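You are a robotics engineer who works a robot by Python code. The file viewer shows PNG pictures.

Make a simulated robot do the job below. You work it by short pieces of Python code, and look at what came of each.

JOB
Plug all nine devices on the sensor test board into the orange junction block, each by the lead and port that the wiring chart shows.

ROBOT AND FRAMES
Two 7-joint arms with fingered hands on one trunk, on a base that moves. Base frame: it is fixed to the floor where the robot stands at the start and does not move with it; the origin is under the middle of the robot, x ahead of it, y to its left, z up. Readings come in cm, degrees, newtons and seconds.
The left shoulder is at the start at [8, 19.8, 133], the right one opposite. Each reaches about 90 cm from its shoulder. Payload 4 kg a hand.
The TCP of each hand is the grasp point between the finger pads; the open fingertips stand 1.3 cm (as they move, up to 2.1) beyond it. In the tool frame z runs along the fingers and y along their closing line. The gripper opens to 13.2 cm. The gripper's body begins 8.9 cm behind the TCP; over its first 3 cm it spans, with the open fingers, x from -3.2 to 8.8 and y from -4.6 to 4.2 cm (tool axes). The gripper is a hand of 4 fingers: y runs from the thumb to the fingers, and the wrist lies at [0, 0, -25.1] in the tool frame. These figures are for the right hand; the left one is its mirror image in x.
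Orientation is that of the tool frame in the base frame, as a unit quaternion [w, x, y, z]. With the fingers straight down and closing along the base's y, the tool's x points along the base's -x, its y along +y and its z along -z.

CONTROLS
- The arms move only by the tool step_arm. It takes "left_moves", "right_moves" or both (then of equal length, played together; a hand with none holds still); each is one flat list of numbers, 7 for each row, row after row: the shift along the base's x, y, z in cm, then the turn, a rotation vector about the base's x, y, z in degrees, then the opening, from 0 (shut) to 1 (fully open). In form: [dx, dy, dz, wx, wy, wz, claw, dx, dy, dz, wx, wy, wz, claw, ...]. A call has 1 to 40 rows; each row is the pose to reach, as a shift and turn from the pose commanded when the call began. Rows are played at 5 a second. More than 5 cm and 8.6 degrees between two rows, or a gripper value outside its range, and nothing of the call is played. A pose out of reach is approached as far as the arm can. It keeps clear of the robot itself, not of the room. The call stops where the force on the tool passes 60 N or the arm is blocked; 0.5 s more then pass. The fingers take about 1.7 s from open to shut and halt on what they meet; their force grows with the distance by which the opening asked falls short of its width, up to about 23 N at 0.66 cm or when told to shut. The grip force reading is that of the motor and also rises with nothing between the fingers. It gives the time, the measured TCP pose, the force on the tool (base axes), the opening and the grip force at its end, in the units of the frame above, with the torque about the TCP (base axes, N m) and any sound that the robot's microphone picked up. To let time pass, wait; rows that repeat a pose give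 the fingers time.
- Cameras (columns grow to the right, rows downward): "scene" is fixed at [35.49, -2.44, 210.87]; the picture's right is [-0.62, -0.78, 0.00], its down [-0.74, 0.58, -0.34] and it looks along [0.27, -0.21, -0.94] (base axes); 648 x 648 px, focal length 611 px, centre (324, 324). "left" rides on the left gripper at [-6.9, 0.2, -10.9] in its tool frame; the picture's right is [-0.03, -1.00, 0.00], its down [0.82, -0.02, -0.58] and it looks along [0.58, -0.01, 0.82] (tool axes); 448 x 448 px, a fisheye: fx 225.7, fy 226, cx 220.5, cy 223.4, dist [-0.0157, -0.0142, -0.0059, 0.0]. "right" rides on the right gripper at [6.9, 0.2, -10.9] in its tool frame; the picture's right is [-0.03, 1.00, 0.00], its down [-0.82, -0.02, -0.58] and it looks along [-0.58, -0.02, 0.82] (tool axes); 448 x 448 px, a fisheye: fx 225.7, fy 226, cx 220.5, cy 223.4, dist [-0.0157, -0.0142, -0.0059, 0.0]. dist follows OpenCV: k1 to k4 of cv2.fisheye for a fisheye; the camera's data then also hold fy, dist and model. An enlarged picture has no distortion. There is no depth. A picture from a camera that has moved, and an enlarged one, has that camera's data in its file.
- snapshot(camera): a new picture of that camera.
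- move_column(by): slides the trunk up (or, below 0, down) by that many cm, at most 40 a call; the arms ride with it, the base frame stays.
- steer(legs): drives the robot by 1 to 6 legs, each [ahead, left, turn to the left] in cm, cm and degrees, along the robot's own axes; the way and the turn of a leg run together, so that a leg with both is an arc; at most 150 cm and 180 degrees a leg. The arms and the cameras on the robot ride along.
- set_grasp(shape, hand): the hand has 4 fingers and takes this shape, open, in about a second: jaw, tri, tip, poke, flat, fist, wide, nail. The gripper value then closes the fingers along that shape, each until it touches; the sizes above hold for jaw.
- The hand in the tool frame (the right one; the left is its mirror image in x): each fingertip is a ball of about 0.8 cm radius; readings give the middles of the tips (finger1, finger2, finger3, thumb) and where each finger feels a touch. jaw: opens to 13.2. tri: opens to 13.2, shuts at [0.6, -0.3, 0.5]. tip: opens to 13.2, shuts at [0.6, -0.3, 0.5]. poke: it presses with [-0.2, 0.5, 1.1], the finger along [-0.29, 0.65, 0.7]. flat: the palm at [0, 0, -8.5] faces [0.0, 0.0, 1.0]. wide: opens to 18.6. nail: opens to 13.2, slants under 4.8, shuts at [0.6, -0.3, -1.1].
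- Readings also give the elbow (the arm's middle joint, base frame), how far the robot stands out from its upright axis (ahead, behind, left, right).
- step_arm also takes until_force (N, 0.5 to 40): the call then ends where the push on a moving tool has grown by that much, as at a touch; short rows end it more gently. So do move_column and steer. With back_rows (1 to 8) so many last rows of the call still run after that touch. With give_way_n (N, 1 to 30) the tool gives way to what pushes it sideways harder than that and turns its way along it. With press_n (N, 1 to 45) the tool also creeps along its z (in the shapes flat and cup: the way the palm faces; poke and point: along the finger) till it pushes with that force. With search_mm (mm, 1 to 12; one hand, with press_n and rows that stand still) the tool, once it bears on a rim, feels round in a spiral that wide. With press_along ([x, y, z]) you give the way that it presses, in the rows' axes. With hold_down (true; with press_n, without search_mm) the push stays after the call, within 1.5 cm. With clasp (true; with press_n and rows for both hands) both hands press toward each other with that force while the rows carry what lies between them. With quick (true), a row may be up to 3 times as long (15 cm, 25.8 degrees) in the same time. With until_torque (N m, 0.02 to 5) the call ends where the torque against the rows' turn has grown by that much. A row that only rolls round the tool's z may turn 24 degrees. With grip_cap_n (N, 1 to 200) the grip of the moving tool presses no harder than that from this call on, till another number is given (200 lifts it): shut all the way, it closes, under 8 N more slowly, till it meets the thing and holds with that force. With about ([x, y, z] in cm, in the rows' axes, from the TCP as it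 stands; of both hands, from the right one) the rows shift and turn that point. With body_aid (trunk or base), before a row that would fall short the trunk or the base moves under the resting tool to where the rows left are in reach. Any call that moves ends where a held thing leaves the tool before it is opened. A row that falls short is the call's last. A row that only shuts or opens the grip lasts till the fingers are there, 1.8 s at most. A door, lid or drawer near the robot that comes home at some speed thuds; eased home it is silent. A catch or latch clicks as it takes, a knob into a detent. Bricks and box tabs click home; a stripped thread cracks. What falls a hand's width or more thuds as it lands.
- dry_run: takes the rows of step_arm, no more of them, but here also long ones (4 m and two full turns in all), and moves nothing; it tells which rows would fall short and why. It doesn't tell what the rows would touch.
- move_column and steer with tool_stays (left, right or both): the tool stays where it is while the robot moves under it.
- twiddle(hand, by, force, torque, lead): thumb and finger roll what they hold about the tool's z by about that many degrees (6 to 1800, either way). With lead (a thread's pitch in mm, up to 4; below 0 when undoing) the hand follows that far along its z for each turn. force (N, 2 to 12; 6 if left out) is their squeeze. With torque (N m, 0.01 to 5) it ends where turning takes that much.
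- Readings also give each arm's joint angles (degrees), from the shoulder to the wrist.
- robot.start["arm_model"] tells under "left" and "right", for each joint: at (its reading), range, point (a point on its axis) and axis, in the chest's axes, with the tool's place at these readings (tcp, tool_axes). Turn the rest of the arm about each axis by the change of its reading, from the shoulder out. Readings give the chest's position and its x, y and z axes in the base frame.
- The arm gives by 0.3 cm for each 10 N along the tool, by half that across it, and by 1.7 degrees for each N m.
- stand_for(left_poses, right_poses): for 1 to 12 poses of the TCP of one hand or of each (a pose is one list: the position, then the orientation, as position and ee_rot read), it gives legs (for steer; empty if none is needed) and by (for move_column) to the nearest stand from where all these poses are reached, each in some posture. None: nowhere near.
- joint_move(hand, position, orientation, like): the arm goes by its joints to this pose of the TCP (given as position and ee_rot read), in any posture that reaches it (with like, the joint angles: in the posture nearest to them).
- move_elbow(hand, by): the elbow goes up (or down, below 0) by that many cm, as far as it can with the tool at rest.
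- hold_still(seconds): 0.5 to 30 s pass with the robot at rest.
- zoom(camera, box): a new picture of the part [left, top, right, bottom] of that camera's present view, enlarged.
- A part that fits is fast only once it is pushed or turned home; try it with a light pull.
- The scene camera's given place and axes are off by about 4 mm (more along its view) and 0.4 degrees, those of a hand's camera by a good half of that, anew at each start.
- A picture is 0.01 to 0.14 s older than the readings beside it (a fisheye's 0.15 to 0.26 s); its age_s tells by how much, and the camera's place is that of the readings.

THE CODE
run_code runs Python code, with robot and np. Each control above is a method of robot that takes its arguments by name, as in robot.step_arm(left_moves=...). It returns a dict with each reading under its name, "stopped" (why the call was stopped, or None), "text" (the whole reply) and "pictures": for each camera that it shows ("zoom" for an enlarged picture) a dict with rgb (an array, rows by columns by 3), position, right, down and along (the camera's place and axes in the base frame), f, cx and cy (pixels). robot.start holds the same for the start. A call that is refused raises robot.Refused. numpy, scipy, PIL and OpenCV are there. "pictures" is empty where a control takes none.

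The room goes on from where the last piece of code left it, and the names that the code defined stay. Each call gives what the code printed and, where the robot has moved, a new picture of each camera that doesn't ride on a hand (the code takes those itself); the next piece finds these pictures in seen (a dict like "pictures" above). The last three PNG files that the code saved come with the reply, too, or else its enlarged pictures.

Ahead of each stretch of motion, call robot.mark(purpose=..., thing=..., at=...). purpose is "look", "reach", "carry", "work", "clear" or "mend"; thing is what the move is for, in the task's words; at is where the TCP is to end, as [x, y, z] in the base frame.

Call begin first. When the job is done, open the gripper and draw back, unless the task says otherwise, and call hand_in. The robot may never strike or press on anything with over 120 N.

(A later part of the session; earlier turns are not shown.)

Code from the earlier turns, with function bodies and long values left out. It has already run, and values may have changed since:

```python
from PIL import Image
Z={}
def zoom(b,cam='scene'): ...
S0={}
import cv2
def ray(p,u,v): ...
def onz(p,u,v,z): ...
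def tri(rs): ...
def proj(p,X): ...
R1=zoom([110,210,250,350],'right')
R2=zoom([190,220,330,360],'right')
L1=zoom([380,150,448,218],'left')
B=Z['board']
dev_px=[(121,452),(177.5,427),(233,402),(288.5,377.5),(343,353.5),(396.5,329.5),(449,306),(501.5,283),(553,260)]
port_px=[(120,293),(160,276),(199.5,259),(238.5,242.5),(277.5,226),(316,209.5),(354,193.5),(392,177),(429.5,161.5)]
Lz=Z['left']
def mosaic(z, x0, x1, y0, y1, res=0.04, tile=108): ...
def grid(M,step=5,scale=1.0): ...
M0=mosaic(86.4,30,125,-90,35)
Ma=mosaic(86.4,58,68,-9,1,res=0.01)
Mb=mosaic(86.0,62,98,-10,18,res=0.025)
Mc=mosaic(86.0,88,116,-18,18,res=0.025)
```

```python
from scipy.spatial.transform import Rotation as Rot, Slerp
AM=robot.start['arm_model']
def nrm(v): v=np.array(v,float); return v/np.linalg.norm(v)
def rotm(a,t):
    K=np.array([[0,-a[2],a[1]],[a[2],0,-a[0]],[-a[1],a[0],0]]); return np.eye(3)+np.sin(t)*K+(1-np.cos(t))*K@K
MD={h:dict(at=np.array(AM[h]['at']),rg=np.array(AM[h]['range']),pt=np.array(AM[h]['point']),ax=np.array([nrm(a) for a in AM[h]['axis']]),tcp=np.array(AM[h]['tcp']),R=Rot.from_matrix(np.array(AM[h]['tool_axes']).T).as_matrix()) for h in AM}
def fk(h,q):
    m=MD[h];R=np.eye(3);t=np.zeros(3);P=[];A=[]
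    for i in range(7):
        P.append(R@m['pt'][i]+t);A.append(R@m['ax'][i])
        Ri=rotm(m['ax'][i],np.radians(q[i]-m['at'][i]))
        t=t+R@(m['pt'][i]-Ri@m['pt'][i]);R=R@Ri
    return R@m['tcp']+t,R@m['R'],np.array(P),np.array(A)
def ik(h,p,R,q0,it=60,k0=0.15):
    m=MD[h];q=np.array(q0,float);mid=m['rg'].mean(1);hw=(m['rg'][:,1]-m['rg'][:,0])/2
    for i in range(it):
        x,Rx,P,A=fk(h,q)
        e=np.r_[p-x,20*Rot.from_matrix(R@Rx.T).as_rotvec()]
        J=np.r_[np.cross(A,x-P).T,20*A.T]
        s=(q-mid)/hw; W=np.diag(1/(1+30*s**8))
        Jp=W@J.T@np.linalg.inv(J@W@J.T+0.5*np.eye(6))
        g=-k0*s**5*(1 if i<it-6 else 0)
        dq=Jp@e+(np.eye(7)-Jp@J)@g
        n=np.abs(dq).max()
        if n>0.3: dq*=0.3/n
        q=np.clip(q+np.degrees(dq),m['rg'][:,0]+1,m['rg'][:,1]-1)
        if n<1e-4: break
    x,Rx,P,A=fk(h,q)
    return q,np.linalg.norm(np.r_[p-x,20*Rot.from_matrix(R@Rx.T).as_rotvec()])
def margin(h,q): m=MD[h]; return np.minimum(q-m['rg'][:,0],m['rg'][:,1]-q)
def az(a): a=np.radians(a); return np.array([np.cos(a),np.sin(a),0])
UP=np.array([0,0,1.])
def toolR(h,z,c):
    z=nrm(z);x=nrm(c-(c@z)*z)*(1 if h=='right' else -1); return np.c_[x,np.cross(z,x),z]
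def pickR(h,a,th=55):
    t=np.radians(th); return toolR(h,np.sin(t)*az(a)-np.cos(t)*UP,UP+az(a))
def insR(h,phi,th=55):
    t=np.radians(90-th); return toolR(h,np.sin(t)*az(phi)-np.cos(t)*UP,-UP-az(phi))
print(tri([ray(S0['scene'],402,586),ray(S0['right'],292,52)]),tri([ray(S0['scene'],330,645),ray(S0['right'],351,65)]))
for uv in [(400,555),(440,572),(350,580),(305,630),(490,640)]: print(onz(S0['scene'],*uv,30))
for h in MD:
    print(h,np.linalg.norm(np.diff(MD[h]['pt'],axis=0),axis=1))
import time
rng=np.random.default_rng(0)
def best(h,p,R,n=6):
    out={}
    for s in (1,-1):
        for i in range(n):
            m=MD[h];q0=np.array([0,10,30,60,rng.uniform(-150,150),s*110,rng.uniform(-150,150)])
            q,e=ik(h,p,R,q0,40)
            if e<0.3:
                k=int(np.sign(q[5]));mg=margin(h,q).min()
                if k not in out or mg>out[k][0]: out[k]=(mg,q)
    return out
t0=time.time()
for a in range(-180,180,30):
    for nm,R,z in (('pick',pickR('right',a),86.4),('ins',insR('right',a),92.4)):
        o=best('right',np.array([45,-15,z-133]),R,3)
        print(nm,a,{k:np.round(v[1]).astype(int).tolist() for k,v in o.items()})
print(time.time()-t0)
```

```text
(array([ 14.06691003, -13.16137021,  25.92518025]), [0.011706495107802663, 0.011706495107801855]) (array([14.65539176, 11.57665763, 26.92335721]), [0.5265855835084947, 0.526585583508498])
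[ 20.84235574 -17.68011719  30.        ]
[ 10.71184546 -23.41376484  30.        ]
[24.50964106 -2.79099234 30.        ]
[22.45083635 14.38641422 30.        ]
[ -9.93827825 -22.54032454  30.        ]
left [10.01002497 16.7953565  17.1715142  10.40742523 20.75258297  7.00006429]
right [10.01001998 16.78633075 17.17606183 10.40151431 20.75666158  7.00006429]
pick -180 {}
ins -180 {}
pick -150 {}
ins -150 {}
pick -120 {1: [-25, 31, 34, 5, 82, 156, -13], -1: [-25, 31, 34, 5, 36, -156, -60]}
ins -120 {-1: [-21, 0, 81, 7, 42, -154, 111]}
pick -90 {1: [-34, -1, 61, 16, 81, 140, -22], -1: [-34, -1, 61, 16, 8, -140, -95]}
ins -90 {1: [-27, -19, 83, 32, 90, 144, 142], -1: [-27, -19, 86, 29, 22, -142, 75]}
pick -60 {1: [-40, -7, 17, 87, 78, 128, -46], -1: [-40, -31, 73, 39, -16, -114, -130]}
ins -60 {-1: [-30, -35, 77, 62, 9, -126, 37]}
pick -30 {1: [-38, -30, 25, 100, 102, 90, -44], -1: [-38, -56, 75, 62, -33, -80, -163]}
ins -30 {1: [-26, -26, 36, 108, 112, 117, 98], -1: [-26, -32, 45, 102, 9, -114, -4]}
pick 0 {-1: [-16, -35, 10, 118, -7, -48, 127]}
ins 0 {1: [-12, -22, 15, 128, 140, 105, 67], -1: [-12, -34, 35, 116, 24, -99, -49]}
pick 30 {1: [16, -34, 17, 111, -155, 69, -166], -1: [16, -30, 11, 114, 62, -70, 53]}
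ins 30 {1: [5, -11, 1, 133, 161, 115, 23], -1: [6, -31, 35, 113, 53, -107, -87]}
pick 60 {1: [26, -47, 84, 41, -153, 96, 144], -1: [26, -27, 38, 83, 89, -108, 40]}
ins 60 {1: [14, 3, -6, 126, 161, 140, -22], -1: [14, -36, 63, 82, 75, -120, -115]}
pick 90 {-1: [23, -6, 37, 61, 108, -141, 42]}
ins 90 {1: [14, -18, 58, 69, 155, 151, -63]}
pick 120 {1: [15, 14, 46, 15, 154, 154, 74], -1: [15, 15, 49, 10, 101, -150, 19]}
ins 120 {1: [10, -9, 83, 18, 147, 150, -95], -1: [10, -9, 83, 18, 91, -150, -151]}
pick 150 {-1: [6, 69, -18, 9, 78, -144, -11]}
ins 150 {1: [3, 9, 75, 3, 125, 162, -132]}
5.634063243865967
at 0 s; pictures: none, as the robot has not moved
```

```python
import os
print(os.cpu_count())
TH=-13.83
Uv=az(TH);Vv=az(TH+90)
def T2B(u,v,z=0): return u*Uv+v*Vv+z*UP
def B2T(p): return np.array([p[0]*Uv[0]+p[1]*Uv[1],p[0]*Vv[0]+p[1]*Vv[1]])
PORT=[onz(B,*uv,90.57) for uv in port_px]; DEV=[onz(B,*uv,90.57) for uv in dev_px]
for i in range(9): print(i+1,PORT[i].round(2),B2T(PORT[i]).round(2),DEV[i].round(2),B2T(DEV[i]).round(2))
PL=dict(Y1l=(62.4,-1.1,-152),Y1r=(64.5,-4.7,-149),Y2l=(92.3,10.6,16),Y2r=(94.4,5.7,24),B1l=(63.5,14.3,161),B1r=(62.5,11,163),Y3l=(84,-8.1,-146),Y3r=(86,-11,-147),R1a=(105.1,-14.1,-91),R1b=(101.6,-14,-92),R2a=(96.2,-14.4,-127),R2b=(93.2,-12,-130),Y4a=(96.1,-24.3,61),Y4b=(93,-22.6,61),R3a=(91.6,-53.5,-113),R3b=(88.2,-52,-112),B2a=(42.8,-73.3,117),B2b=(39.7,-74.8,118))
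# analytic IK: for J1 from the wrist point, scan the forearm pitch
def wrist_geom(h):
    m=MD[h]; x,R,P,A=fk(h,m['at']); return P,A,x,R
for h in MD:
    P,A,x,R=wrist_geom(h)
    for i,j in ((4,5),(5,6),(4,6)):
        print(h,i,j,tri([(P[i],A[i]),(P[j],A[j])]))
    print(x-25.1*R[:,2])
    x,R,P,A=fk(h,np.zeros(7)); print(P.round(2),A.round(3),x.round(2),R.round(3))
```

```text
2
1 [ 73.75 -22.6   90.57] [77.01 -4.31] [ 61.26 -13.22  90.57] [62.64  1.81]
2 [ 72.73 -26.7   90.57] [77.   -8.54] [ 59.87 -18.77  90.57] [62.62 -3.92]
3 [ 71.73 -30.8   90.57] [ 77.01 -12.76] [ 58.51 -24.33  90.57] [62.63 -9.64]
4 [ 70.71 -34.87  90.57] [ 76.99 -16.96] [ 57.11 -29.93  90.57] [ 62.61 -15.42]
5 [ 69.67 -38.98  90.57] [ 76.97 -21.19] [ 55.7  -35.5   90.57] [ 62.57 -21.16]
6 [ 68.66 -43.08  90.57] [ 76.97 -25.42] [ 54.34 -41.07  90.57] [ 62.58 -26.89]
7 [ 67.63 -47.15  90.57] [ 76.94 -29.62] [ 52.98 -46.6   90.57] [ 62.58 -32.59]
8 [ 66.64 -51.3   90.57] [ 76.97 -33.88] [ 51.56 -52.17  90.57] [ 62.54 -38.33]
9 [ 65.58 -55.37  90.57] [ 76.91 -38.09] [ 50.19 -57.73  90.57] [ 62.54 -44.06]
left 4 5 (array([64.34786064, 43.80188742, -8.88992784]), [0.0015307885563193412, 0.0015307885563232303])
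left 5 6 (array([64.35286898, 43.7982481 , -8.89191481]), [0.0003832234505079628, 0.00038322345049455564])
left 4 6 (array([64.35141323, 43.80093152, -8.89063495]), [0.003294097900290219, 0.003294097900282113])
[64.35211037 43.80247495 -8.92019201]
[[ 7.650e+00  1.969e+01  1.005e+01]
 [ 7.670e+00  1.970e+01  4.000e-02]
 [ 7.720e+00  1.971e+01 -1.676e+01]
 [ 1.137e+01  1.971e+01 -3.353e+01]
 [ 7.780e+00  1.972e+01 -4.331e+01]
 [ 7.830e+00  1.973e+01 -6.406e+01]
 [ 7.850e+00  1.974e+01 -7.106e+01]] [[-0.002 -0.     1.   ]
 [ 0.    -1.    -0.   ]
 [ 0.    -1.    -0.   ]
 [ 0.    -1.    -0.   ]
 [-0.003 -0.     1.   ]
 [-0.001 -0.866  0.5  ]
 [-0.003 -0.     1.   ]] [  7.9   19.75 -89.19] [[-0.     1.     0.003]
 [ 1.     0.     0.   ]
 [ 0.     0.003 -1.   ]]
right 4 5 (array([ 35.02200436, -39.21311655,  -8.94253434]), [0.0024968864600965215, 0.0024968864601068613])
right 5 6 (array([ 35.01706068, -39.21139223,  -8.93864234]), [0.002211491607441587, 0.002211491607442204])
right 4 6 (array([ 35.01676548, -39.21302029,  -8.94568041]), [0.0005846246242614834, 0.0005846246242742474])
[ 35.01951704 -39.21250768  -8.98029228]
[[ 7.650e+00 -1.981e+01  1.003e+01]
 [ 7.670e+00 -1.981e+01  2.000e-02]
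 [ 7.710e+00 -1.980e+01 -1.677e+01]
 [ 1.135e+01 -1.980e+01 -3.355e+01]
 [ 7.770e+00 -1.979e+01 -4.332e+01]
 [ 7.820e+00 -1.978e+01 -6.408e+01]
 [ 7.840e+00 -1.977e+01 -7.108e+01]] [[ 0.002  0.    -1.   ]
 [ 0.    -1.    -0.   ]
 [ 0.    -1.    -0.   ]
 [ 0.    -1.    -0.   ]
 [ 0.002  0.    -1.   ]
 [ 0.001 -0.866 -0.501]
 [ 0.003  0.001 -1.   ]] [  7.88 -19.76 -89.22] [[ 0.     1.     0.003]
 [ 1.    -0.     0.001]
 [ 0.001  0.003 -1.   ]]
at 0 s; pictures: none, as the robot has not moved
```

```python
G={}
for h in MD:
    x,R,P,A=fk(h,np.zeros(7)); G[h]=dict(P=P,A=A,R=R,x=x)
def sub1(a,p,q):
    p=p-(p@a)*a if p.ndim==1 else p-np.outer(p@a,a); q=q-(q@a)*a if q.ndim==1 else q-np.outer(q@a,a)
    return np.arctan2(np.cross(p,q)@a,(p*q).sum(-1))
def rv(a,t): return Rot.from_rotvec(np.outer(t,a)).as_matrix()
SS=np.radians(np.arange(10,150,4.))
def aik(h,p,R,s6,SS=SS):
    g=G[h];P=g['P'];A=g['A'];W=p-25.1*R[:,2]; d=W-P[1]
    a=np.arctan2(d[1],d[0]); q1=a*np.sign(A[0][2]); r=np.hypot(d[0],d[1]); z=d[2]
    L=[P[2]-P[1],P[3]-P[2],P[5]-P[3]]; l=[np.hypot(v[0],v[2]) for v in L]; an=[np.arctan2(v[0],-v[2]) for v in L]
    ex=r-l[2]*np.sin(SS+an[2]); ez=-z-l[2]*np.cos(SS+an[2]); D=np.hypot(ex,ez)
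    c=(D**2-l[0]**2-l[1]**2)/(2*l[0]*l[1]); ok=np.abs(c)<1
    if not ok.any(): return np.zeros((0,7))
    S=SS[ok];ex=ex[ok];ez=ez[ok];c=c[ok]
    S=np.r_[S,S];ex=np.r_[ex,ex];ez=np.r_[ez,ez];e=np.r_[np.arccos(c),-np.arccos(c)]
    t1=np.arctan2(ex,ez)-np.arctan2(l[1]*np.sin(e),l[0]+l[1]*np.cos(e)); q2=t1-an[0]; q3=t1+e-an[1]-q2; q4=S-q2-q3
    Rf=rotm(A[0],q1)@rv(A[1],S); Rw=np.transpose(Rf,(0,2,1))@(R@g['R'].T)
    t=Rw@A[6]; k1=A[4]@A[5];k2=A[5]@A[6]
    c6=((t@A[4])-k1*k2)/((A[4]@A[6])-k1*k2); ok=np.abs(c6)<=1
    q6=s6*np.arccos(np.clip(c6,-1,1)); R6=rv(A[5],q6); q5=sub1(A[4],R6@A[6],t)
    R7=np.transpose(rv(A[4],q5)@R6,(0,2,1))@Rw; b=np.array([1.,0,0]); q7=sub1(A[6],np.tile(b,(len(S),1)),R7@b)
    Q=np.degrees(np.c_[np.full(len(S),q1),q2,q3,q4,q5,q6,q7])[ok]
    return Q
def mg(h,Q):
    m=MD[h]; M=np.minimum(Q-m['rg'][:,0],m['rg'][:,1]-Q); return M
def inchest(st,p,R):
    u,v,hd,z=st; C=rotm(UP,np.radians(hd)); return C.T@(p-T2B(u,v,z)),C.T@R
def bestq(h,st,p,R,s6):
    Q=aik(h,*inchest(st,p,R),s6)
    if not len(Q): return -99,None
    M=(mg(h,Q)*np.array([1,1,1,1.5,1,1.5,1])).min(1); i=M.argmax(); return M[i],Q[i]
Q=aik('right',np.array([35.14,-39.2,-34.08]),MD['right']['R'],1,np.radians([117.6])); print(Q)
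Q=aik('left',MD['left']['tcp'],MD['left']['R'],1,np.radians([98.5])); print(Q)
vs=np.arange(40,-71,-10)
for h,s6 in (('right',1),('right',-1),('left',1),('left',-1)):
  for u,z in ((33,128),):
    print(h,s6,u,z,'\n      ',' '.join(f'{v:4d}' for v in vs))
    for n,(x,y,a) in PL.items():
        if n[-1] in 'lb':continue
        print(f'{n:6s}',' '.join(f"{max(-1,bestq(h,(u,v,TH,z),np.array([x,y,86.4]),pickR(h,a),s6)[0]):4.0f}" for v in vs))
    for n,p in (('P1',PORT[0]),('P5',PORT[4]),('P9',PORT[8]),('D1',DEV[0]),('D9',DEV[8])):
        print(f'{n:6s}',' '.join(f"{max(-1,bestq(h,(u,v,TH,z),p+2*UP,insR(h,TH),s6)[0]):4.0f}" for v in vs))
```

```text
[[  35.35313501  -40.07985101   93.27182409   64.40802691  107.9430932
   161.69202005  -17.42002009]
 [  35.35313501   67.01904026 -117.47551518  168.05647493  107.9430932
   161.69202005  -17.42002009]]
[[  23.03598621   54.56562336   22.24129261   21.69308403  137.99913865
   121.9514609  -155.07684545]
 [  23.03598621   89.31275049  -46.4684092    55.65565871  137.99913865
   121.9514609  -155.07684545]]
right 1 33 128 
         40   30   20   10    0  -10  -20  -30  -40  -50  -60  -70
Y1r      -1   -1   -1   -1   -1   -1   -1   -1   -1   -1   -1   -1
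Y2r       6    7   -1   -1    8   19   -1   -1   -1   -1   -1   -1
B1r      -1   -1   -1    4   -1   -1   -1   -1   -1   -1   -1   -1
Y3r      -1   -1   -1   -1   -1   -1   -1   -1   -1   -1   -1   -1
R1a      -1   -1   -1   -1   -1   -1   -1   -1   -1   -1   -1   -1
R2a      -1   -1   -1   -1   -1   -1   -1   -1   -1   -1   -1   -1
Y4a      -1   -1    6   11   14    8    2   -1   -1   -1   -1   -1
R3a      -1   -1   -1   -1   -1   -1   -1   -1   -1   -1   -1   -1
B2a      -1   -1   -1   -1   -1   -1   -1   -1   -1   -1    2   -1
P1        5   12   17   29   41   53   49   43   39   -1   -1   -1
P5       -1    1    6   14   21   32   45   54   47   41   22   -1
P9       -1   -1   -1    5   10   13   26   35   48   52   45   40
D1        7   -1   -1   13   31   30   27   25   24   -1   -1   -1
D9       -1   -1    4   12    9    2   -1    3   20   31   29   26
right -1 33 128 
         40   30   20   10    0  -10  -20  -30  -40  -50  -60  -70
Y1r      -1   -1   -1   -1   -1   -1   -1   -1   -1   -1   -1   -1
Y2r      49   48   52   52   56   37   -1   -1   -1   -1   -1   -1
B1r      -1   -1   -1    4   21   -1   -1   -1   -1   -1   -1   -1
Y3r      -1   -1   -1   -1   -1   -1   -1   -1   -1   -1   -1   -1
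R1a      -1   -1   -1   -1   -1   -1   -1   -1   -1   -1   -1   -1
R2a      -1   -1   -1   -1   -1   -1   -1   -1   -1   -1   -1   -1
Y4a      -1   -1   34   45   45   44   38   -1   -1   -1   -1   -1
R3a      -1   -1   -1   -1   -1   -1   -1   -1   -1   -1   -1   -1
B2a      -1   -1   -1   -1   -1   -1   -1   -1   -1   -1    6   34
P1       51   39   30   31   41   53   49   43   39   -1   -1   -1
P5       45   52   48   35   30   32   45   54   47   41   22   -1
P9       29   41   47   55   44   32   30   35   48   52   45   40
D1       28    9   -1   13   31   30   27   25   24   -1   -1   -1
D9       -1   25   27   29   32   16    1    3   20   31   29   26
left 1 33 128 
         40   30   20   10    0  -10  -20  -30  -40  -50  -60  -70
Y1r       5   -0   -1    4   -1   -1   -1   -1   -1   -1   -1   -1
Y2r      39   59   53   51   45   30   14   -1   -1    7   -1   -1
B1r      -1   -1   -1   -1   -1   -1   -1    5   -1   -1   -1   -1
Y3r      -1   -1   -1   -1   -1   -1   -1   -1   -1   -1   -1   -1
R1a      -1   -1   -1   -1   -1   -1   -1   -1   -1   -1   -1   -1
R2a      -1   -1   -1   -1   -1   -1   -1   -1   -1   -1   -1   -1
Y4a      -1   -1   -1   -1   -1   -1   36   45   45   45   38   -1
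R3a      -1   -1   -1   -1   -1   -1   -1   -1   -1   -1   -1   -1
B2a      -1   -1   -1   -1   -1   -1   -1   -1   -1   -1   -1   -1
P1       -1   39   44   50   50   38   27   15   11    5    1   -1
P5       -1   -1   -1   40   45   52   47   34   25   12   10    5
P9       -1   -1   -1   -1   28   42   47   55   44   31   20   13
D1       24   26   28   32   27    6   -1    1   11   12    3   -1
D9       -1   -1   -1   -1   -1   25   27   29   32   16   -1   -1
left -1 33 128 
         40   30   20   10    0  -10  -20  -30  -40  -50  -60  -70
Y1r      55   48   26    4   -1   -1   -1   -1   -1   -1   -1   -1
Y2r      32   22   12    1   12   31   50   53   57   37   -1   -1
B1r      -1   -1   -1   -1   -1   -1   -1    5   -1   -1   -1   -1
Y3r      -1   -1   -1   -1   -1   -1   -1   -1   -1   -1   -1   -1
R1a      -1   -1   -1   -1   -1   -1   -1   -1   -1   -1   -1   -1
R2a      -1   -1   -1   -1   -1   -1   -1   -1   -1   -1   -1   -1
Y4a      -1   -1   -1   -1   -1   -1   36   26   15    8    1   -1
R3a      -1   -1   -1   -1   -1   -1   -1   -1   -1   -1   -1   -1
B2a      -1   -1   -1   -1   -1   -1   -1   -1   -1   -1   -1   -1
P1       -1   39   44   50   50   38   30   31   41   54   48   43
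P5       -1   -1   -1   40   45   52   47   34   30   32   45   54
P9       -1   -1   -1   -1   28   42   47   55   44   31   30   36
D1       24   26   28   32   27    6   -1   15   32   30   27   25
D9       -1   -1   -1   -1   -1   25   27   29   32   16   -1    3
at 0 s; pictures: none, as the robot has not moved
```

```python
import itertools
t0=time.time()
for n in ('Y3r','R2a','R1a','R3a','B1r','Y1r'):
    x,y,a=PL[n]
    for th in (35,45,55):
        for h,s6 in (('right',1),('right',-1),('left',1),('left',-1)):
            res=[]
            for u,v,hd,z in itertools.product((34,),range(-50,51,10),(-74,-44,-14,16,46),(118,130,142)):
                m,q=bestq(h,(u,v,hd,z),np.array([x,y,86.4]),pickR(h,a,th),s6)
                if m>5: res.append((round(m),v,hd,z))
            res.sort(reverse=True)
            if res: print(n,th,h,s6,len(res),res[:5])
print(time.time()-t0)
```

```text
, (50, 40, -74, 142), (49, 20, -74, 142), (48, 30, -44, 130)]
Y3r 45 right 1 23 [(47, 40, 16, 142), (42, 30, 46, 142), (36, 50, 16, 130), (35, 30, 16, 142), (34, 50, 16, 142)]
Y3r 45 right -1 23 [(47, 40, 16, 142), (42, 30, 46, 142), (36, 50, 16, 130), (35, 30, 16, 142), (34, 50, 16, 142)]
Y3r 45 left 1 11 [(22, 0, -74, 142), (18, -10, -44, 142), (17, 10, -74, 142), (15, 0, -14, 130), (15, 0, -44, 142)]
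Y3r 45 left -1 29 [(52, 30, -74, 142), (51, 50, -74, 130), (49, 30, -44, 130), (47, 40, -74, 142), (45, 40, -74, 130)]
Y3r 55 right 1 13 [(39, 30, 46, 142), (33, 40, 46, 142), (31, 50, 16, 130), (31, 40, 46, 130), (27, 20, 46, 142)]
Y3r 55 right -1 13 [(39, 30, 46, 142), (33, 40, 46, 142), (31, 50, 16, 130), (31, 40, 46, 130), (27, 20, 46, 142)]
Y3r 55 left 1 3 [(17, 10, -74, 142), (7, 20, -74, 130), (7, 10, -44, 130)]
Y3r 55 left -1 18 [(46, 40, -74, 130), (45, 40, -44, 118), (44, 50, -74, 118), (43, 30, -44, 130), (40, 50, -74, 130)]
R2a 35 right 1 33 [(55, 50, 16, 130), (50, 40, 16, 130), (45, 20, 46, 142), (44, 10, 46, 142), (42, 30, 46, 142)]
R2a 35 right -1 33 [(50, 40, 16, 130), (45, 20, 46, 142), (44, 10, 46, 142), (42, 30, 46, 142), (42, 30, 46, 130)]
R2a 35 left 1 17 [(19, 0, -74, 130), (18, -10, -44, 130), (17, -20, -44, 130), (15, -10, -74, 130), (14, 0, -44, 130)]
R2a 35 left -1 34 [(54, 40, -74, 130), (53, 20, -44, 130), (51, 30, -74, 130), (50, 50, -74, 118), (48, 30, -44, 118)]
R2a 45 right 1 22 [(46, 40, 16, 130), (44, 50, 16, 130), (44, 30, 46, 130), (40, 50, 16, 118), (39, 30, 46, 142)]
R2a 45 right -1 22 [(46, 40, 16, 130), (44, 30, 46, 130), (42, 50, 16, 130), (40, 50, 16, 118), (39, 30, 46, 142)]
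R2a 45 left 1 8 [(16, 0, -74, 130), (14, -10, -44, 130), (13, -10, -74, 130), (11, 10, -74, 130), (9, 0, -44, 130)]
R2a 45 left -1 26 [(52, 50, -74, 118), (52, 30, -74, 130), (50, 20, -44, 130), (49, 40, -74, 130), (48, 30, -44, 118)]
R2a 55 right 1 13 [(42, 50, 16, 118), (42, 40, 16, 130), (40, 30, 46, 130), (37, 50, 16, 130), (37, 40, 46, 130)]
R2a 55 right -1 13 [(42, 50, 16, 118), (42, 40, 16, 130), (40, 30, 46, 130), (37, 50, 16, 130), (37, 40, 46, 130)]
R2a 55 left 1 6 [(13, 50, -74, 130), (10, 0, -74, 130), (7, 10, -74, 130), (6, 50, -74, 118), (6, 40, -44, 118)]
R2a 55 left -1 18 [(50, 40, -74, 130), (49, 40, -74, 118), (48, 50, -74, 118), (48, 30, -74, 130), (47, 30, -44, 118)]
R1a 35 right 1 34 [(58, 20, 46, 130), (56, 50, 16, 118), (55, 10, 46, 130), (53, 40, 16, 118), (52, 40, 16, 130)]
R1a 35 right -1 25 [(44, 0, 46, 130), (41, 10, 46, 130), (40, 20, 16, 118), (37, 20, 16, 130), (36, 10, 46, 142)]
R1a 35 left 1 7 [(12, -10, -44, 118), (12, -10, -74, 118), (8, 20, -74, 118), (8, 10, -74, 118), (8, 0, -74, 118)]
R1a 35 left -1 40 [(60, 40, -74, 118), (59, 40, -74, 130), (58, 50, -74, 118), (57, 30, -44, 118), (56, 30, -74, 130)]
R1a 45 right 1 33 [(56, 40, 16, 118), (55, 40, 16, 130), (55, 20, 46, 130), (53, 50, 16, 118), (52, 10, 46, 130)]
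R1a 45 right -1 27 [(43, 10, 46, 130), (41, 20, 16, 130), (41, 20, 16, 118), (39, 0, 46, 130), (35, 10, 16, 118)]
R1a 45 left 1 6 [(14, 20, -44, 142), (12, 30, -74, 142), (11, 10, -44, 142), (9, 20, -74, 142), (6, 40, -74, 142)]
R1a 45 left -1 38 [(60, 30, -44, 118), (58, 50, -74, 118), (55, 20, -44, 118), (54, 40, -74, 130), (54, 20, -44, 130)]
R1a 55 right 1 27 [(60, 20, 46, 130), (54, 40, 16, 118), (54, 30, 16, 118), (53, 50, 16, 118), (53, 30, 46, 130)]
R1a 55 right -1 24 [(48, 10, 46, 130), (43, 20, 16, 118), (36, 10, 46, 118), (35, 20, 46, 130), (34, 30, 16, 130)]
R1a 55 left 1 18 [(23, 30, -74, 142), (19, 40, -74, 142), (16, 20, -74, 142), (14, 30, -74, 130), (14, 20, -44, 130)]
R1a 55 left -1 33 [(58, 40, -44, 118), (58, 30, -44, 118), (57, 40, -74, 130), (55, 20, -44, 118), (54, 10, -44, 118)]
R3a 35 right 1 36 [(54, 0, 16, 130), (53, 20, 16, 118), (52, -10, 16, 130), (49, 10, 16, 118), (47, 10, 16, 130)]
R3a 35 right -1 33 [(51, -10, 16, 130), (47, -20, 46, 142), (45, -20, 16, 130), (43, -20, 46, 130), (39, 0, 16, 118)]
R3a 35 left 1 10 [(16, -40, -74, 130), (15, -50, -74, 130), (14, -50, -44, 118), (13, -30, -74, 118), (13, -40, -44, 118)]
R3a 35 left -1 34 [(56, -10, -74, 130), (54, -30, -44, 130), (53, -20, -44, 130), (52, 0, -74, 130), (52, 0, -74, 118)]
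R3a 45 right 1 29 [(57, 10, 16, 118), (49, 20, 16, 118), (48, 0, 16, 130), (48, -10, 46, 130), (46, -20, 46, 130)]
R3a 45 right -1 28 [(46, -20, 46, 130), (40, 0, 16, 130), (40, -10, 46, 130), (40, -10, 16, 130), (39, 0, 16, 118)]
R3a 45 left 1 6 [(13, 0, -74, 142), (11, -50, -44, 118), (8, -40, -74, 130), (7, 10, -74, 130), (7, -30, -74, 118)]
R3a 45 left -1 29 [(55, 10, -74, 118), (55, 0, -74, 118), (53, -10, -74, 130), (52, -10, -44, 118), (51, -20, -44, 118)]
R3a 55 right 1 22 [(58, 10, 16, 118), (50, -10, 46, 130), (48, 20, 16, 118), (43, 0, 16, 130), (41, 0, 16, 118)]
R3a 55 right -1 22 [(45, -10, 46, 130), (43, 0, 16, 130), (41, 0, 16, 118), (41, -20, 46, 130), (39, -10, 46, 118)]
R3a 55 left 1 7 [(17, 10, -74, 130), (13, -10, -44, 130), (12, 0, -74, 130), (10, 0, -44, 118), (9, 10, -74, 118)]
R3a 55 left -1 22 [(58, 0, -74, 118), (56, 10, -74, 118), (55, -20, -44, 118), (51, 0, -74, 130), (50, -10, -74, 118)]
B1r 35 right 1 36 [(35, 40, -74, 142), (32, 50, -74, 142), (25, 50, -44, 142), (25, 40, -44, 142), (25, 30, -44, 142)]
B1r 35 right -1 46 [(58, 0, 16, 142), (56, -10, 46, 142), (50, 10, -14, 142), (49, -20, 46, 130), (46, -10, 16, 130)]
B1r 35 left 1 56 [(50, -30, -14, 142), (40, -20, 16, 142), (39, -20, -14, 142), (38, -40, -14, 130), (36, 10, 46, 142)]
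B1r 35 left -1 57 [(56, 50, -44, 142), (50, -30, -14, 142), (43, 40, -14, 142), (42, 50, -74, 142), (40, -20, 16, 142)]
B1r 45 right 1 28 [(26, 30, -44, 142), (22, 30, -14, 142), (18, 50, 16, 142), (18, 40, -14, 142), (18, 30, 16, 142)]
B1r 45 right -1 37 [(58, -10, 46, 142), (49, -20, 46, 130), (47, 0, 16, 142), (42, 10, 16, 142), (42, 10, -14, 142)]
B1r 45 left 1 46 [(39, -30, -14, 142), (35, -20, -14, 142), (32, -40, -14, 130), (31, -20, 16, 142), (30, -10, -44, 142)]
B1r 45 left -1 47 [(44, 50, -44, 142), (41, 50, -74, 142), (39, 40, -14, 142), (39, -30, -14, 142), (37, 40, -44, 142)]
B1r 55 right 1 18 [(18, 50, 16, 142), (17, 30, 16, 142), (16, 40, 46, 142), (16, 20, 46, 142), (15, 20, -14, 142)]
B1r 55 right -1 27 [(46, -10, 46, 142), (44, 0, 46, 142), (41, -20, 46, 130), (37, 10, 16, 142), (35, 0, 16, 142)]
B1r 55 left 1 26 [(31, -10, -44, 142), (29, -20, -44, 142), (28, -20, -14, 142), (21, -30, -44, 130), (20, -10, 16, 142)]
B1r 55 left -1 27 [(36, 50, -44, 142), (35, 50, -74, 142), (31, -10, -44, 142), (29, -20, -44, 142), (28, -20, -14, 142)]
Y1r 35 right 1 46 [(54, 50, -44, 142), (43, 50, -14, 142), (42, 40, -44, 142), (40, 50, 16, 142), (39, 50, -74, 130)]
Y1r 35 right -1 46 [(54, 50, -44, 142), (43, 50, -14, 142), (42, 40, -44, 142), (40, 50, 16, 142), (39, 50, -74, 130)]
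Y1r 35 left 1 42 [(34, -40, -14, 142), (31, -30, 16, 142), (29, -20, 16, 142), (25, -20, -14, 142), (25, -30, -14, 142)]
Y1r 35 left -1 71 [(59, 50, -44, 130), (58, 40, -44, 142), (57, 40, -14, 130), (57, 10, 16, 142), (56, 50, -74, 130)]
Y1r 45 right 1 34 [(45, 50, 16, 142), (43, 50, -14, 142), (43, 50, -44, 142), (35, 40, -44, 142), (32, 40, 16, 142)]
Y1r 45 right -1 34 [(45, 50, 16, 142), (43, 50, -14, 142), (43, 50, -44, 142), (35, 40, -44, 142), (32, 40, 16, 142)]
Y1r 45 left 1 27 [(25, -10, -14, 142), (23, -20, 16, 142), (21, -10, 16, 142), (19, -30, -44, 142), (18, 0, -44, 142)]
Y1r 45 left -1 61 [(60, 40, -14, 130), (59, 20, -14, 142), (58, 50, -44, 130), (57, 30, -14, 142), (56, 50, -74, 130)]
Y1r 55 right 1 23 [(45, 50, 16, 142), (44, 50, -14, 142), (36, 50, -44, 142), (30, 40, 16, 142), (29, 50, 16, 130)]
Y1r 55 right -1 23 [(45, 50, 16, 142), (44, 50, -14, 142), (36, 50, -44, 142), (30, 40, 16, 142), (29, 50, 16, 130)]
Y1r 55 left 1 24 [(20, 50, -44, 142), (19, 0, -44, 142), (17, 50, -74, 142), (16, 50, -14, 130), (16, 10, -74, 142)]
Y1r 55 left -1 51 [(59, 40, -44, 142), (59, 20, -14, 142), (58, 40, -44, 130), (55, 50, -44, 130), (55, 50, -44, 118)]
6.346959114074707
at 0 s; pictures: none, as the robot has not moved
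```

```python
robot.mark(purpose='reach',thing='first yellow lead plug',at=[64.9,43.9,98.7])
r=robot.set_grasp(shape='tip',hand='left'); print(r['text'])
def snap(c='left'): return robot.snapshot(camera=c)['pictures'][c]
def save(im,n,s=1):
    if s!=1: im=cv2.resize(im,None,fx=s,fy=s,interpolation=cv2.INTER_CUBIC)
    Image.fromarray(im).save(n+'.png')
p=snap(); save(p['rgb'],'left',2)
```

```text
t: 0.9
left_position: [64.91, 43.93, 98.63]
left_ee_rot: [0.0, 0.0, 1.0, -0.001]
left_ft_force: [-0.2, 0.8, -0.3]
left_wrist_torque: [0.0, 0.0, 0.02]
left_finger_gap: 13.17
left_grasp_force: 0.0
left_shape: tip
left_fingertips: [[-1.76, 7.34, 0.52], [1.8, 7.37, 0.52], [1.82, -7.46, 0.53], [-1.78, -7.32, 0.49]]
left_joint angles: [23.1, 54.8, 22.1, 21.5, 138.1, 121.9, -155.0]
left_elbow: [36.35, 32.16, 122.93]
right_position: [35.6, -39.14, 98.65]
right_ee_rot: [-0.001, 0.0, 1.0, 0.0]
right_ft_force: [0.1, 0.8, 0.1]
right_wrist_torque: [0.0, -0.02, 0.0]
right_finger_gap: 13.18
right_grasp_force: 0.1
right_shape: jaw
right_fingertips: [[1.79, 7.35, 0.52], [-1.8, 7.41, 0.4], [-1.77, -7.39, 0.51], [1.82, -7.39, 0.44]]
right_joint angles: [35.3, -40.2, 93.4, 64.3, 107.8, 161.7, -17.5]
right_elbow: [11.79, -22.55, 112.84]
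trunk travel left (down, up): [-73.9, 10.1]
robot x, y, heading: [0.13, 0.12, -0.1]
stands out: [74.4, 27.5, 52.2, 47.4]
chest position: [0.43, -0.01, 132.92]
chest axes: [[1.0, 0.0, -0.0025], [0.0, 1.0, -0.0004], [0.0025, 0.0004, 1.0]]
at 1 s; pictures: scene, left.png
```

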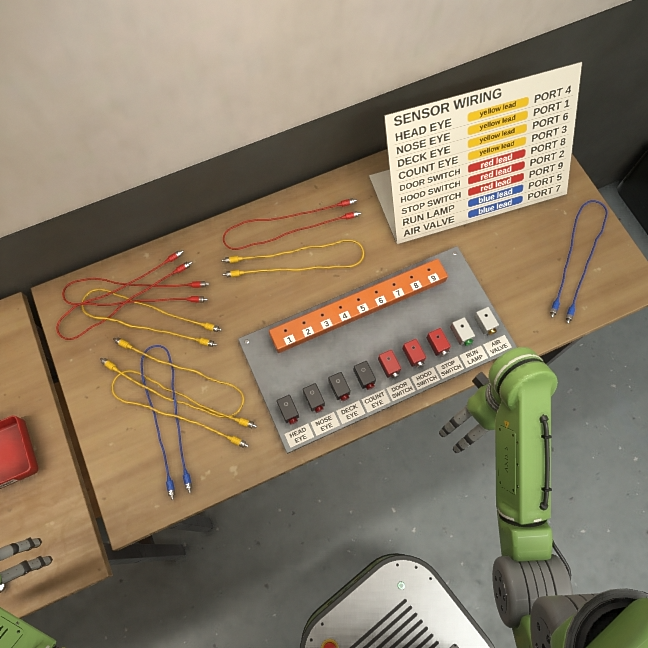

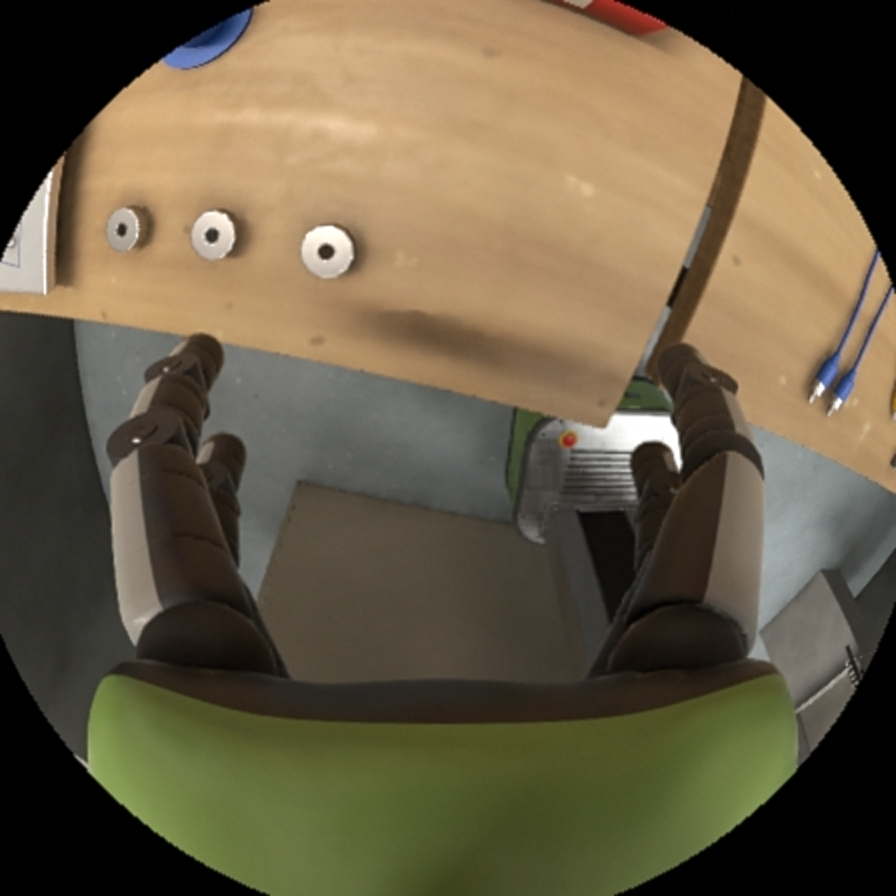

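```python
def q2R(q): return Rot.from_quat([q[1],q[2],q[3],q[0]]).as_matrix()
def R2q(R): x,y,z,w=Rot.from_matrix(R).as_quat(); return [w,x,y,z]
LAST={'r':r}
def show(r,h='left'):
    LAST['r']=r
    ks=[k for k in r if k.startswith(h+'_') and k.split('_',1)[1] not in('shape',)]
    print('t',r.get('t'),'stopped',r['stopped'],{k[len(h)+1:]:r[k] for k in ks})
    known=('left_','right_','trunk travel','robot x','stands out','chest ','t:')
    ex=[l for l in r['text'].split('\n') if l.strip() and not l.startswith(known)]
    if ex: print('  >>',' | '.join(ex))
n=9; rows=[]
for i in range(1,n+1):
    s=i/n; s2=s*s*(3-2*s)
    rows+=[-12*s2,-14*s2,12*s2,0,0,0,1-(1-0.17)*s]
robot.mark(purpose='reach',thing='first yellow lead plug',at=[52.9,29.9,110.6])
r=robot.step_arm(left_moves=rows); show(r)
p=snap(); save(p['rgb'],'left',2)
```

```text
t 3.1 stopped None {'position': [53.98, 30.88, 109.51], 'ee_rot': [0.0, 0.0, 1.0, -0.001], 'ft_force': [-0.7, -0.5, 0.7], 'wrist_torque': [0.0, 0.02, -0.01], 'finger_gap': 3.63, 'grasp_force': 7.0, 'fingertips': [[-1.85, 2.03, 0.46], [1.95, 2.0, 0.38], [1.81, -1.99, 0.44], [-1.88, -2.63, 0.35]], 'joint angles': [13.7, 7.0, 91.6, 17.6, 112.1, 157.1, -171.7], 'elbow': [25.42, 23.91, 124.43]}
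  >> left hand out of reach, approached as far as the arm can: row 8 (row 8: joint 3, 7 at its end (1 is at the shoulder); short by 1.2 cm and 0.0 degrees) | left joints allow a turn about the tool's z of: [0.0, -350.0]
at 3 s; pictures: scene, left.png
```

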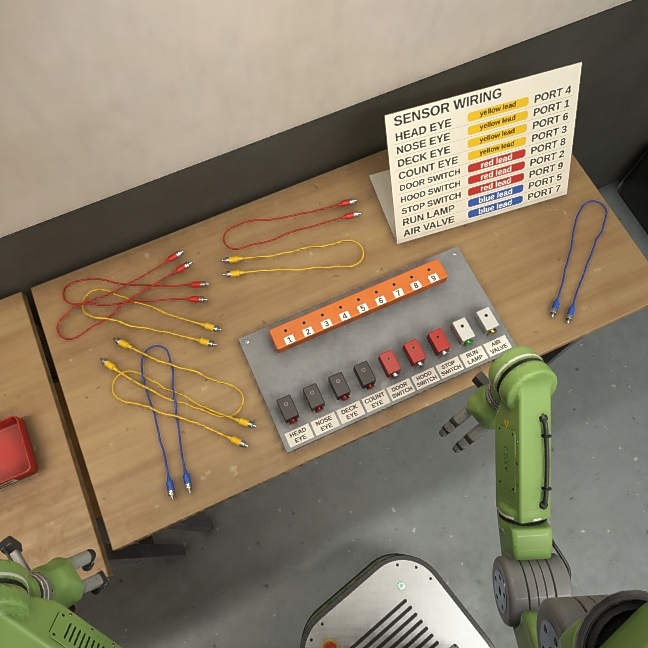

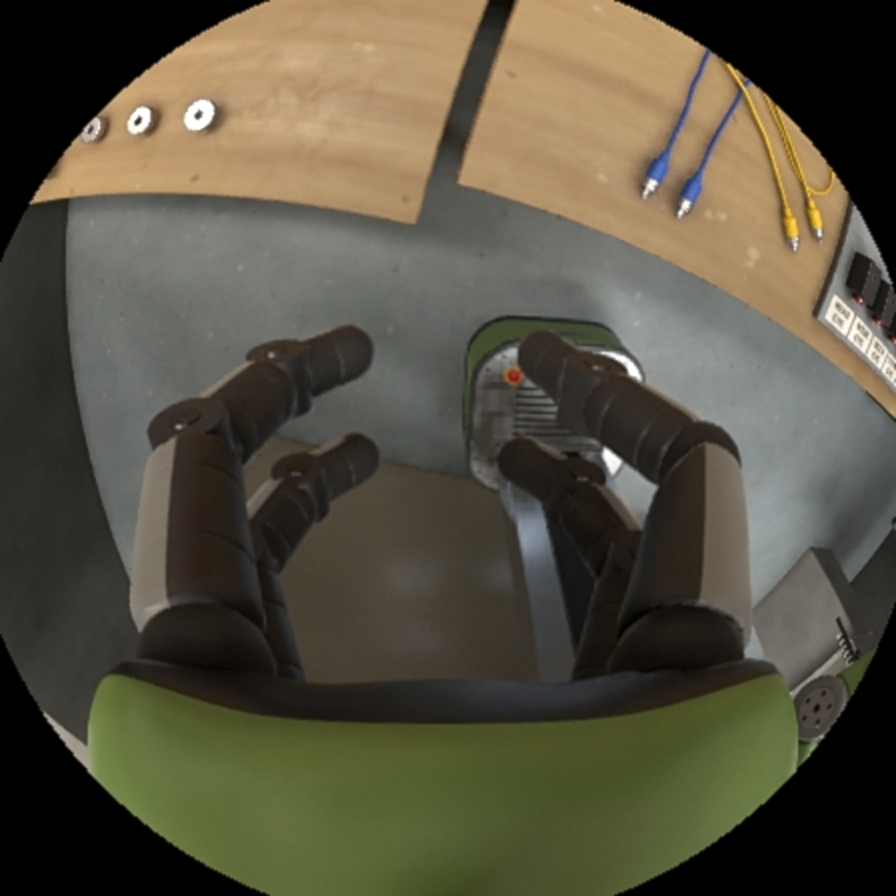

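```python
def pose(h='left',r=None):
    r=r or LAST['r']; return np.array(r[h+'_position'],float),q2R(r[h+'_ee_rot'])
def camtool(p,r=None,h='left'):
    t,R=pose(h,r); q=dict(p)
    q['position']=R.T@(p['position']-t)
    for k in('right','down','along'): q[k]=R.T@p[k]
    return q
ct=camtool(p); print({k:v for k,v in ct.items() if k!='rgb'})
def onx(c,u,v,x):
    o,d=ray(c,u,v); return o+d*(x-o[0])/d[0]
for n,uv,x in [('tip',(348,348),-1.85),('j3',(275,352),-2.8),('j2',(183,422),-2.8),('base',(195,640),-1.85),('thumbtip',(542,355),-1.88),('tj3',(592,365),-2.8),('tj2',(705,440),-2.8),('f2tip',(357,453),1.95),('f2j3',(297,465),1.0)]:
    print(n,onx(ct,uv[0]/2,uv[1]/2,x).round(2))
a=zoom([0,520,120,640]); b=zoom([130,130,330,330],'left'); c=zoom([420,360,540,480])
```

```text
{'position': array([ -6.92      ,   0.26807944, -10.96055808]), 'right': array([-2.50000000e-02, -9.99700401e-01,  7.99400401e-04]), 'down': array([ 0.8149    , -0.02085876, -0.57935944]), 'along': array([ 0.5792    , -0.01386977,  0.81512937]), 'f': 225.7, 'cx': 220.5, 'cy': 223.4, 'fy': 226.0, 'dist': array([-0.0157, -0.0142, -0.0059,  0.    ]), 'model': 'fisheye', 'age_s': 0.176}
tip [-1.85  2.84  1.01]
j3 [-2.8   4.16 -1.38]
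j2 [-2.8   5.09 -4.52]
base [-1.85  3.44 -8.41]
thumbtip [-1.88 -2.75  0.77]
tj3 [-2.8  -3.33 -1.77]
tj2 [-2.8  -4.85 -4.76]
f2tip [1.95 2.86 1.06]
f2j3 [ 1.    4.3  -0.89]
at 3 s; pictures: 073_zoom.png, 074_zoom.png, 075_zoom.png
```

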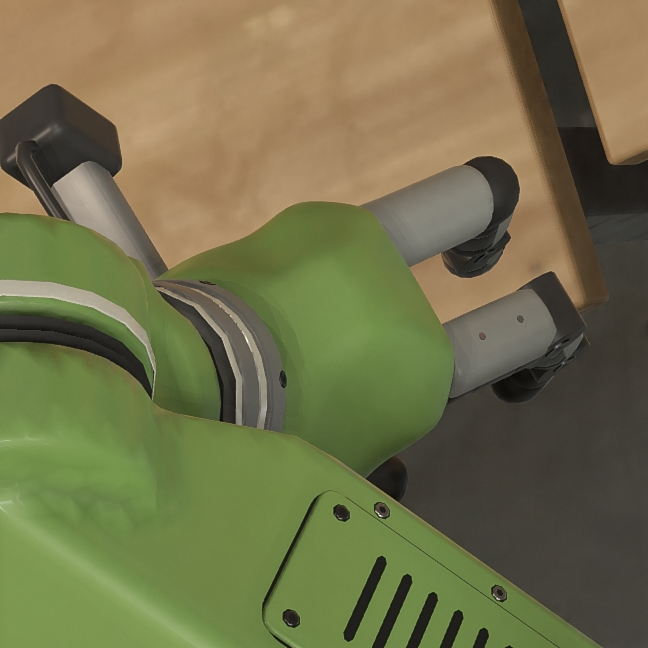

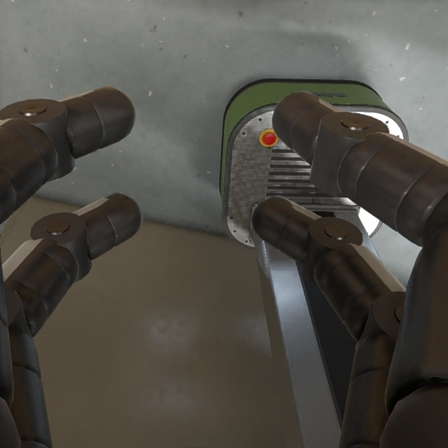

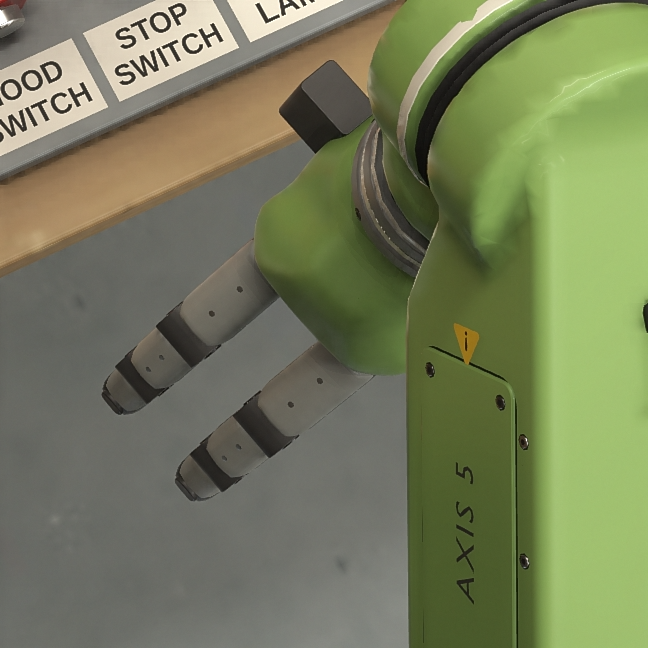

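```python
p=snap(); pr=snap('right')
save(p['rgb'],'left',2.5); save(S0['left']['rgb'],'left0',2.5); save(pr['rgb'],'right',2.5)
ct=camtool(p)
for z in (0,20,40):
    print(z,[onz(S0['left'],u/2,v/2,z).round(0)[:2].tolist() for u,v in [(301,481),(515,523),(258,610),(580,660),(830,570),(760,640)]], onz(p,470/2,478/2,z).round(0),onz(p,300/2,443/2,z).round(0),onz(p,818/2,548/2,z).round(0))
print('feet',[onz(S0['scene'],u,v,2).round(0)[:2].tolist() for u,v in [(183,551),(210,522)]],[onz(S0['right'],u/2,v/2,2).round(0)[:2].tolist() for u,v in [(236,222),(670,315),(705,315)]])
```

```text
0 [[-21.0, 88.0], [-37.0, 16.0], [-101.0, 125.0], [-145.0, -36.0], [-93.0, -200.0], [-163.0, -181.0]] [-38.  19.   0.] [-24.  76.   0.] [ -94. -199.    0.]
20 [[-4.0, 80.0], [-17.0, 21.0], [-69.0, 111.0], [-105.0, -22.0], [-63.0, -156.0], [-120.0, -140.0]] [-21.  21.  20.] [-10.  69.  20.] [ -68. -161.   20.]
40 [[13.0, 72.0], [3.0, 26.0], [-38.0, 96.0], [-66.0, -7.0], [-33.0, -111.0], [-77.0, -99.0]] [-5. 23. 40.] [ 4. 61. 40.] [ -42. -123.   40.]
feet [[63.0, 34.0], [65.0, 22.0]] [[36.0, -90.0], [63.0, 22.0], [62.0, 34.0]]
at 3 s; pictures: left.png, left0.png, right.png
```

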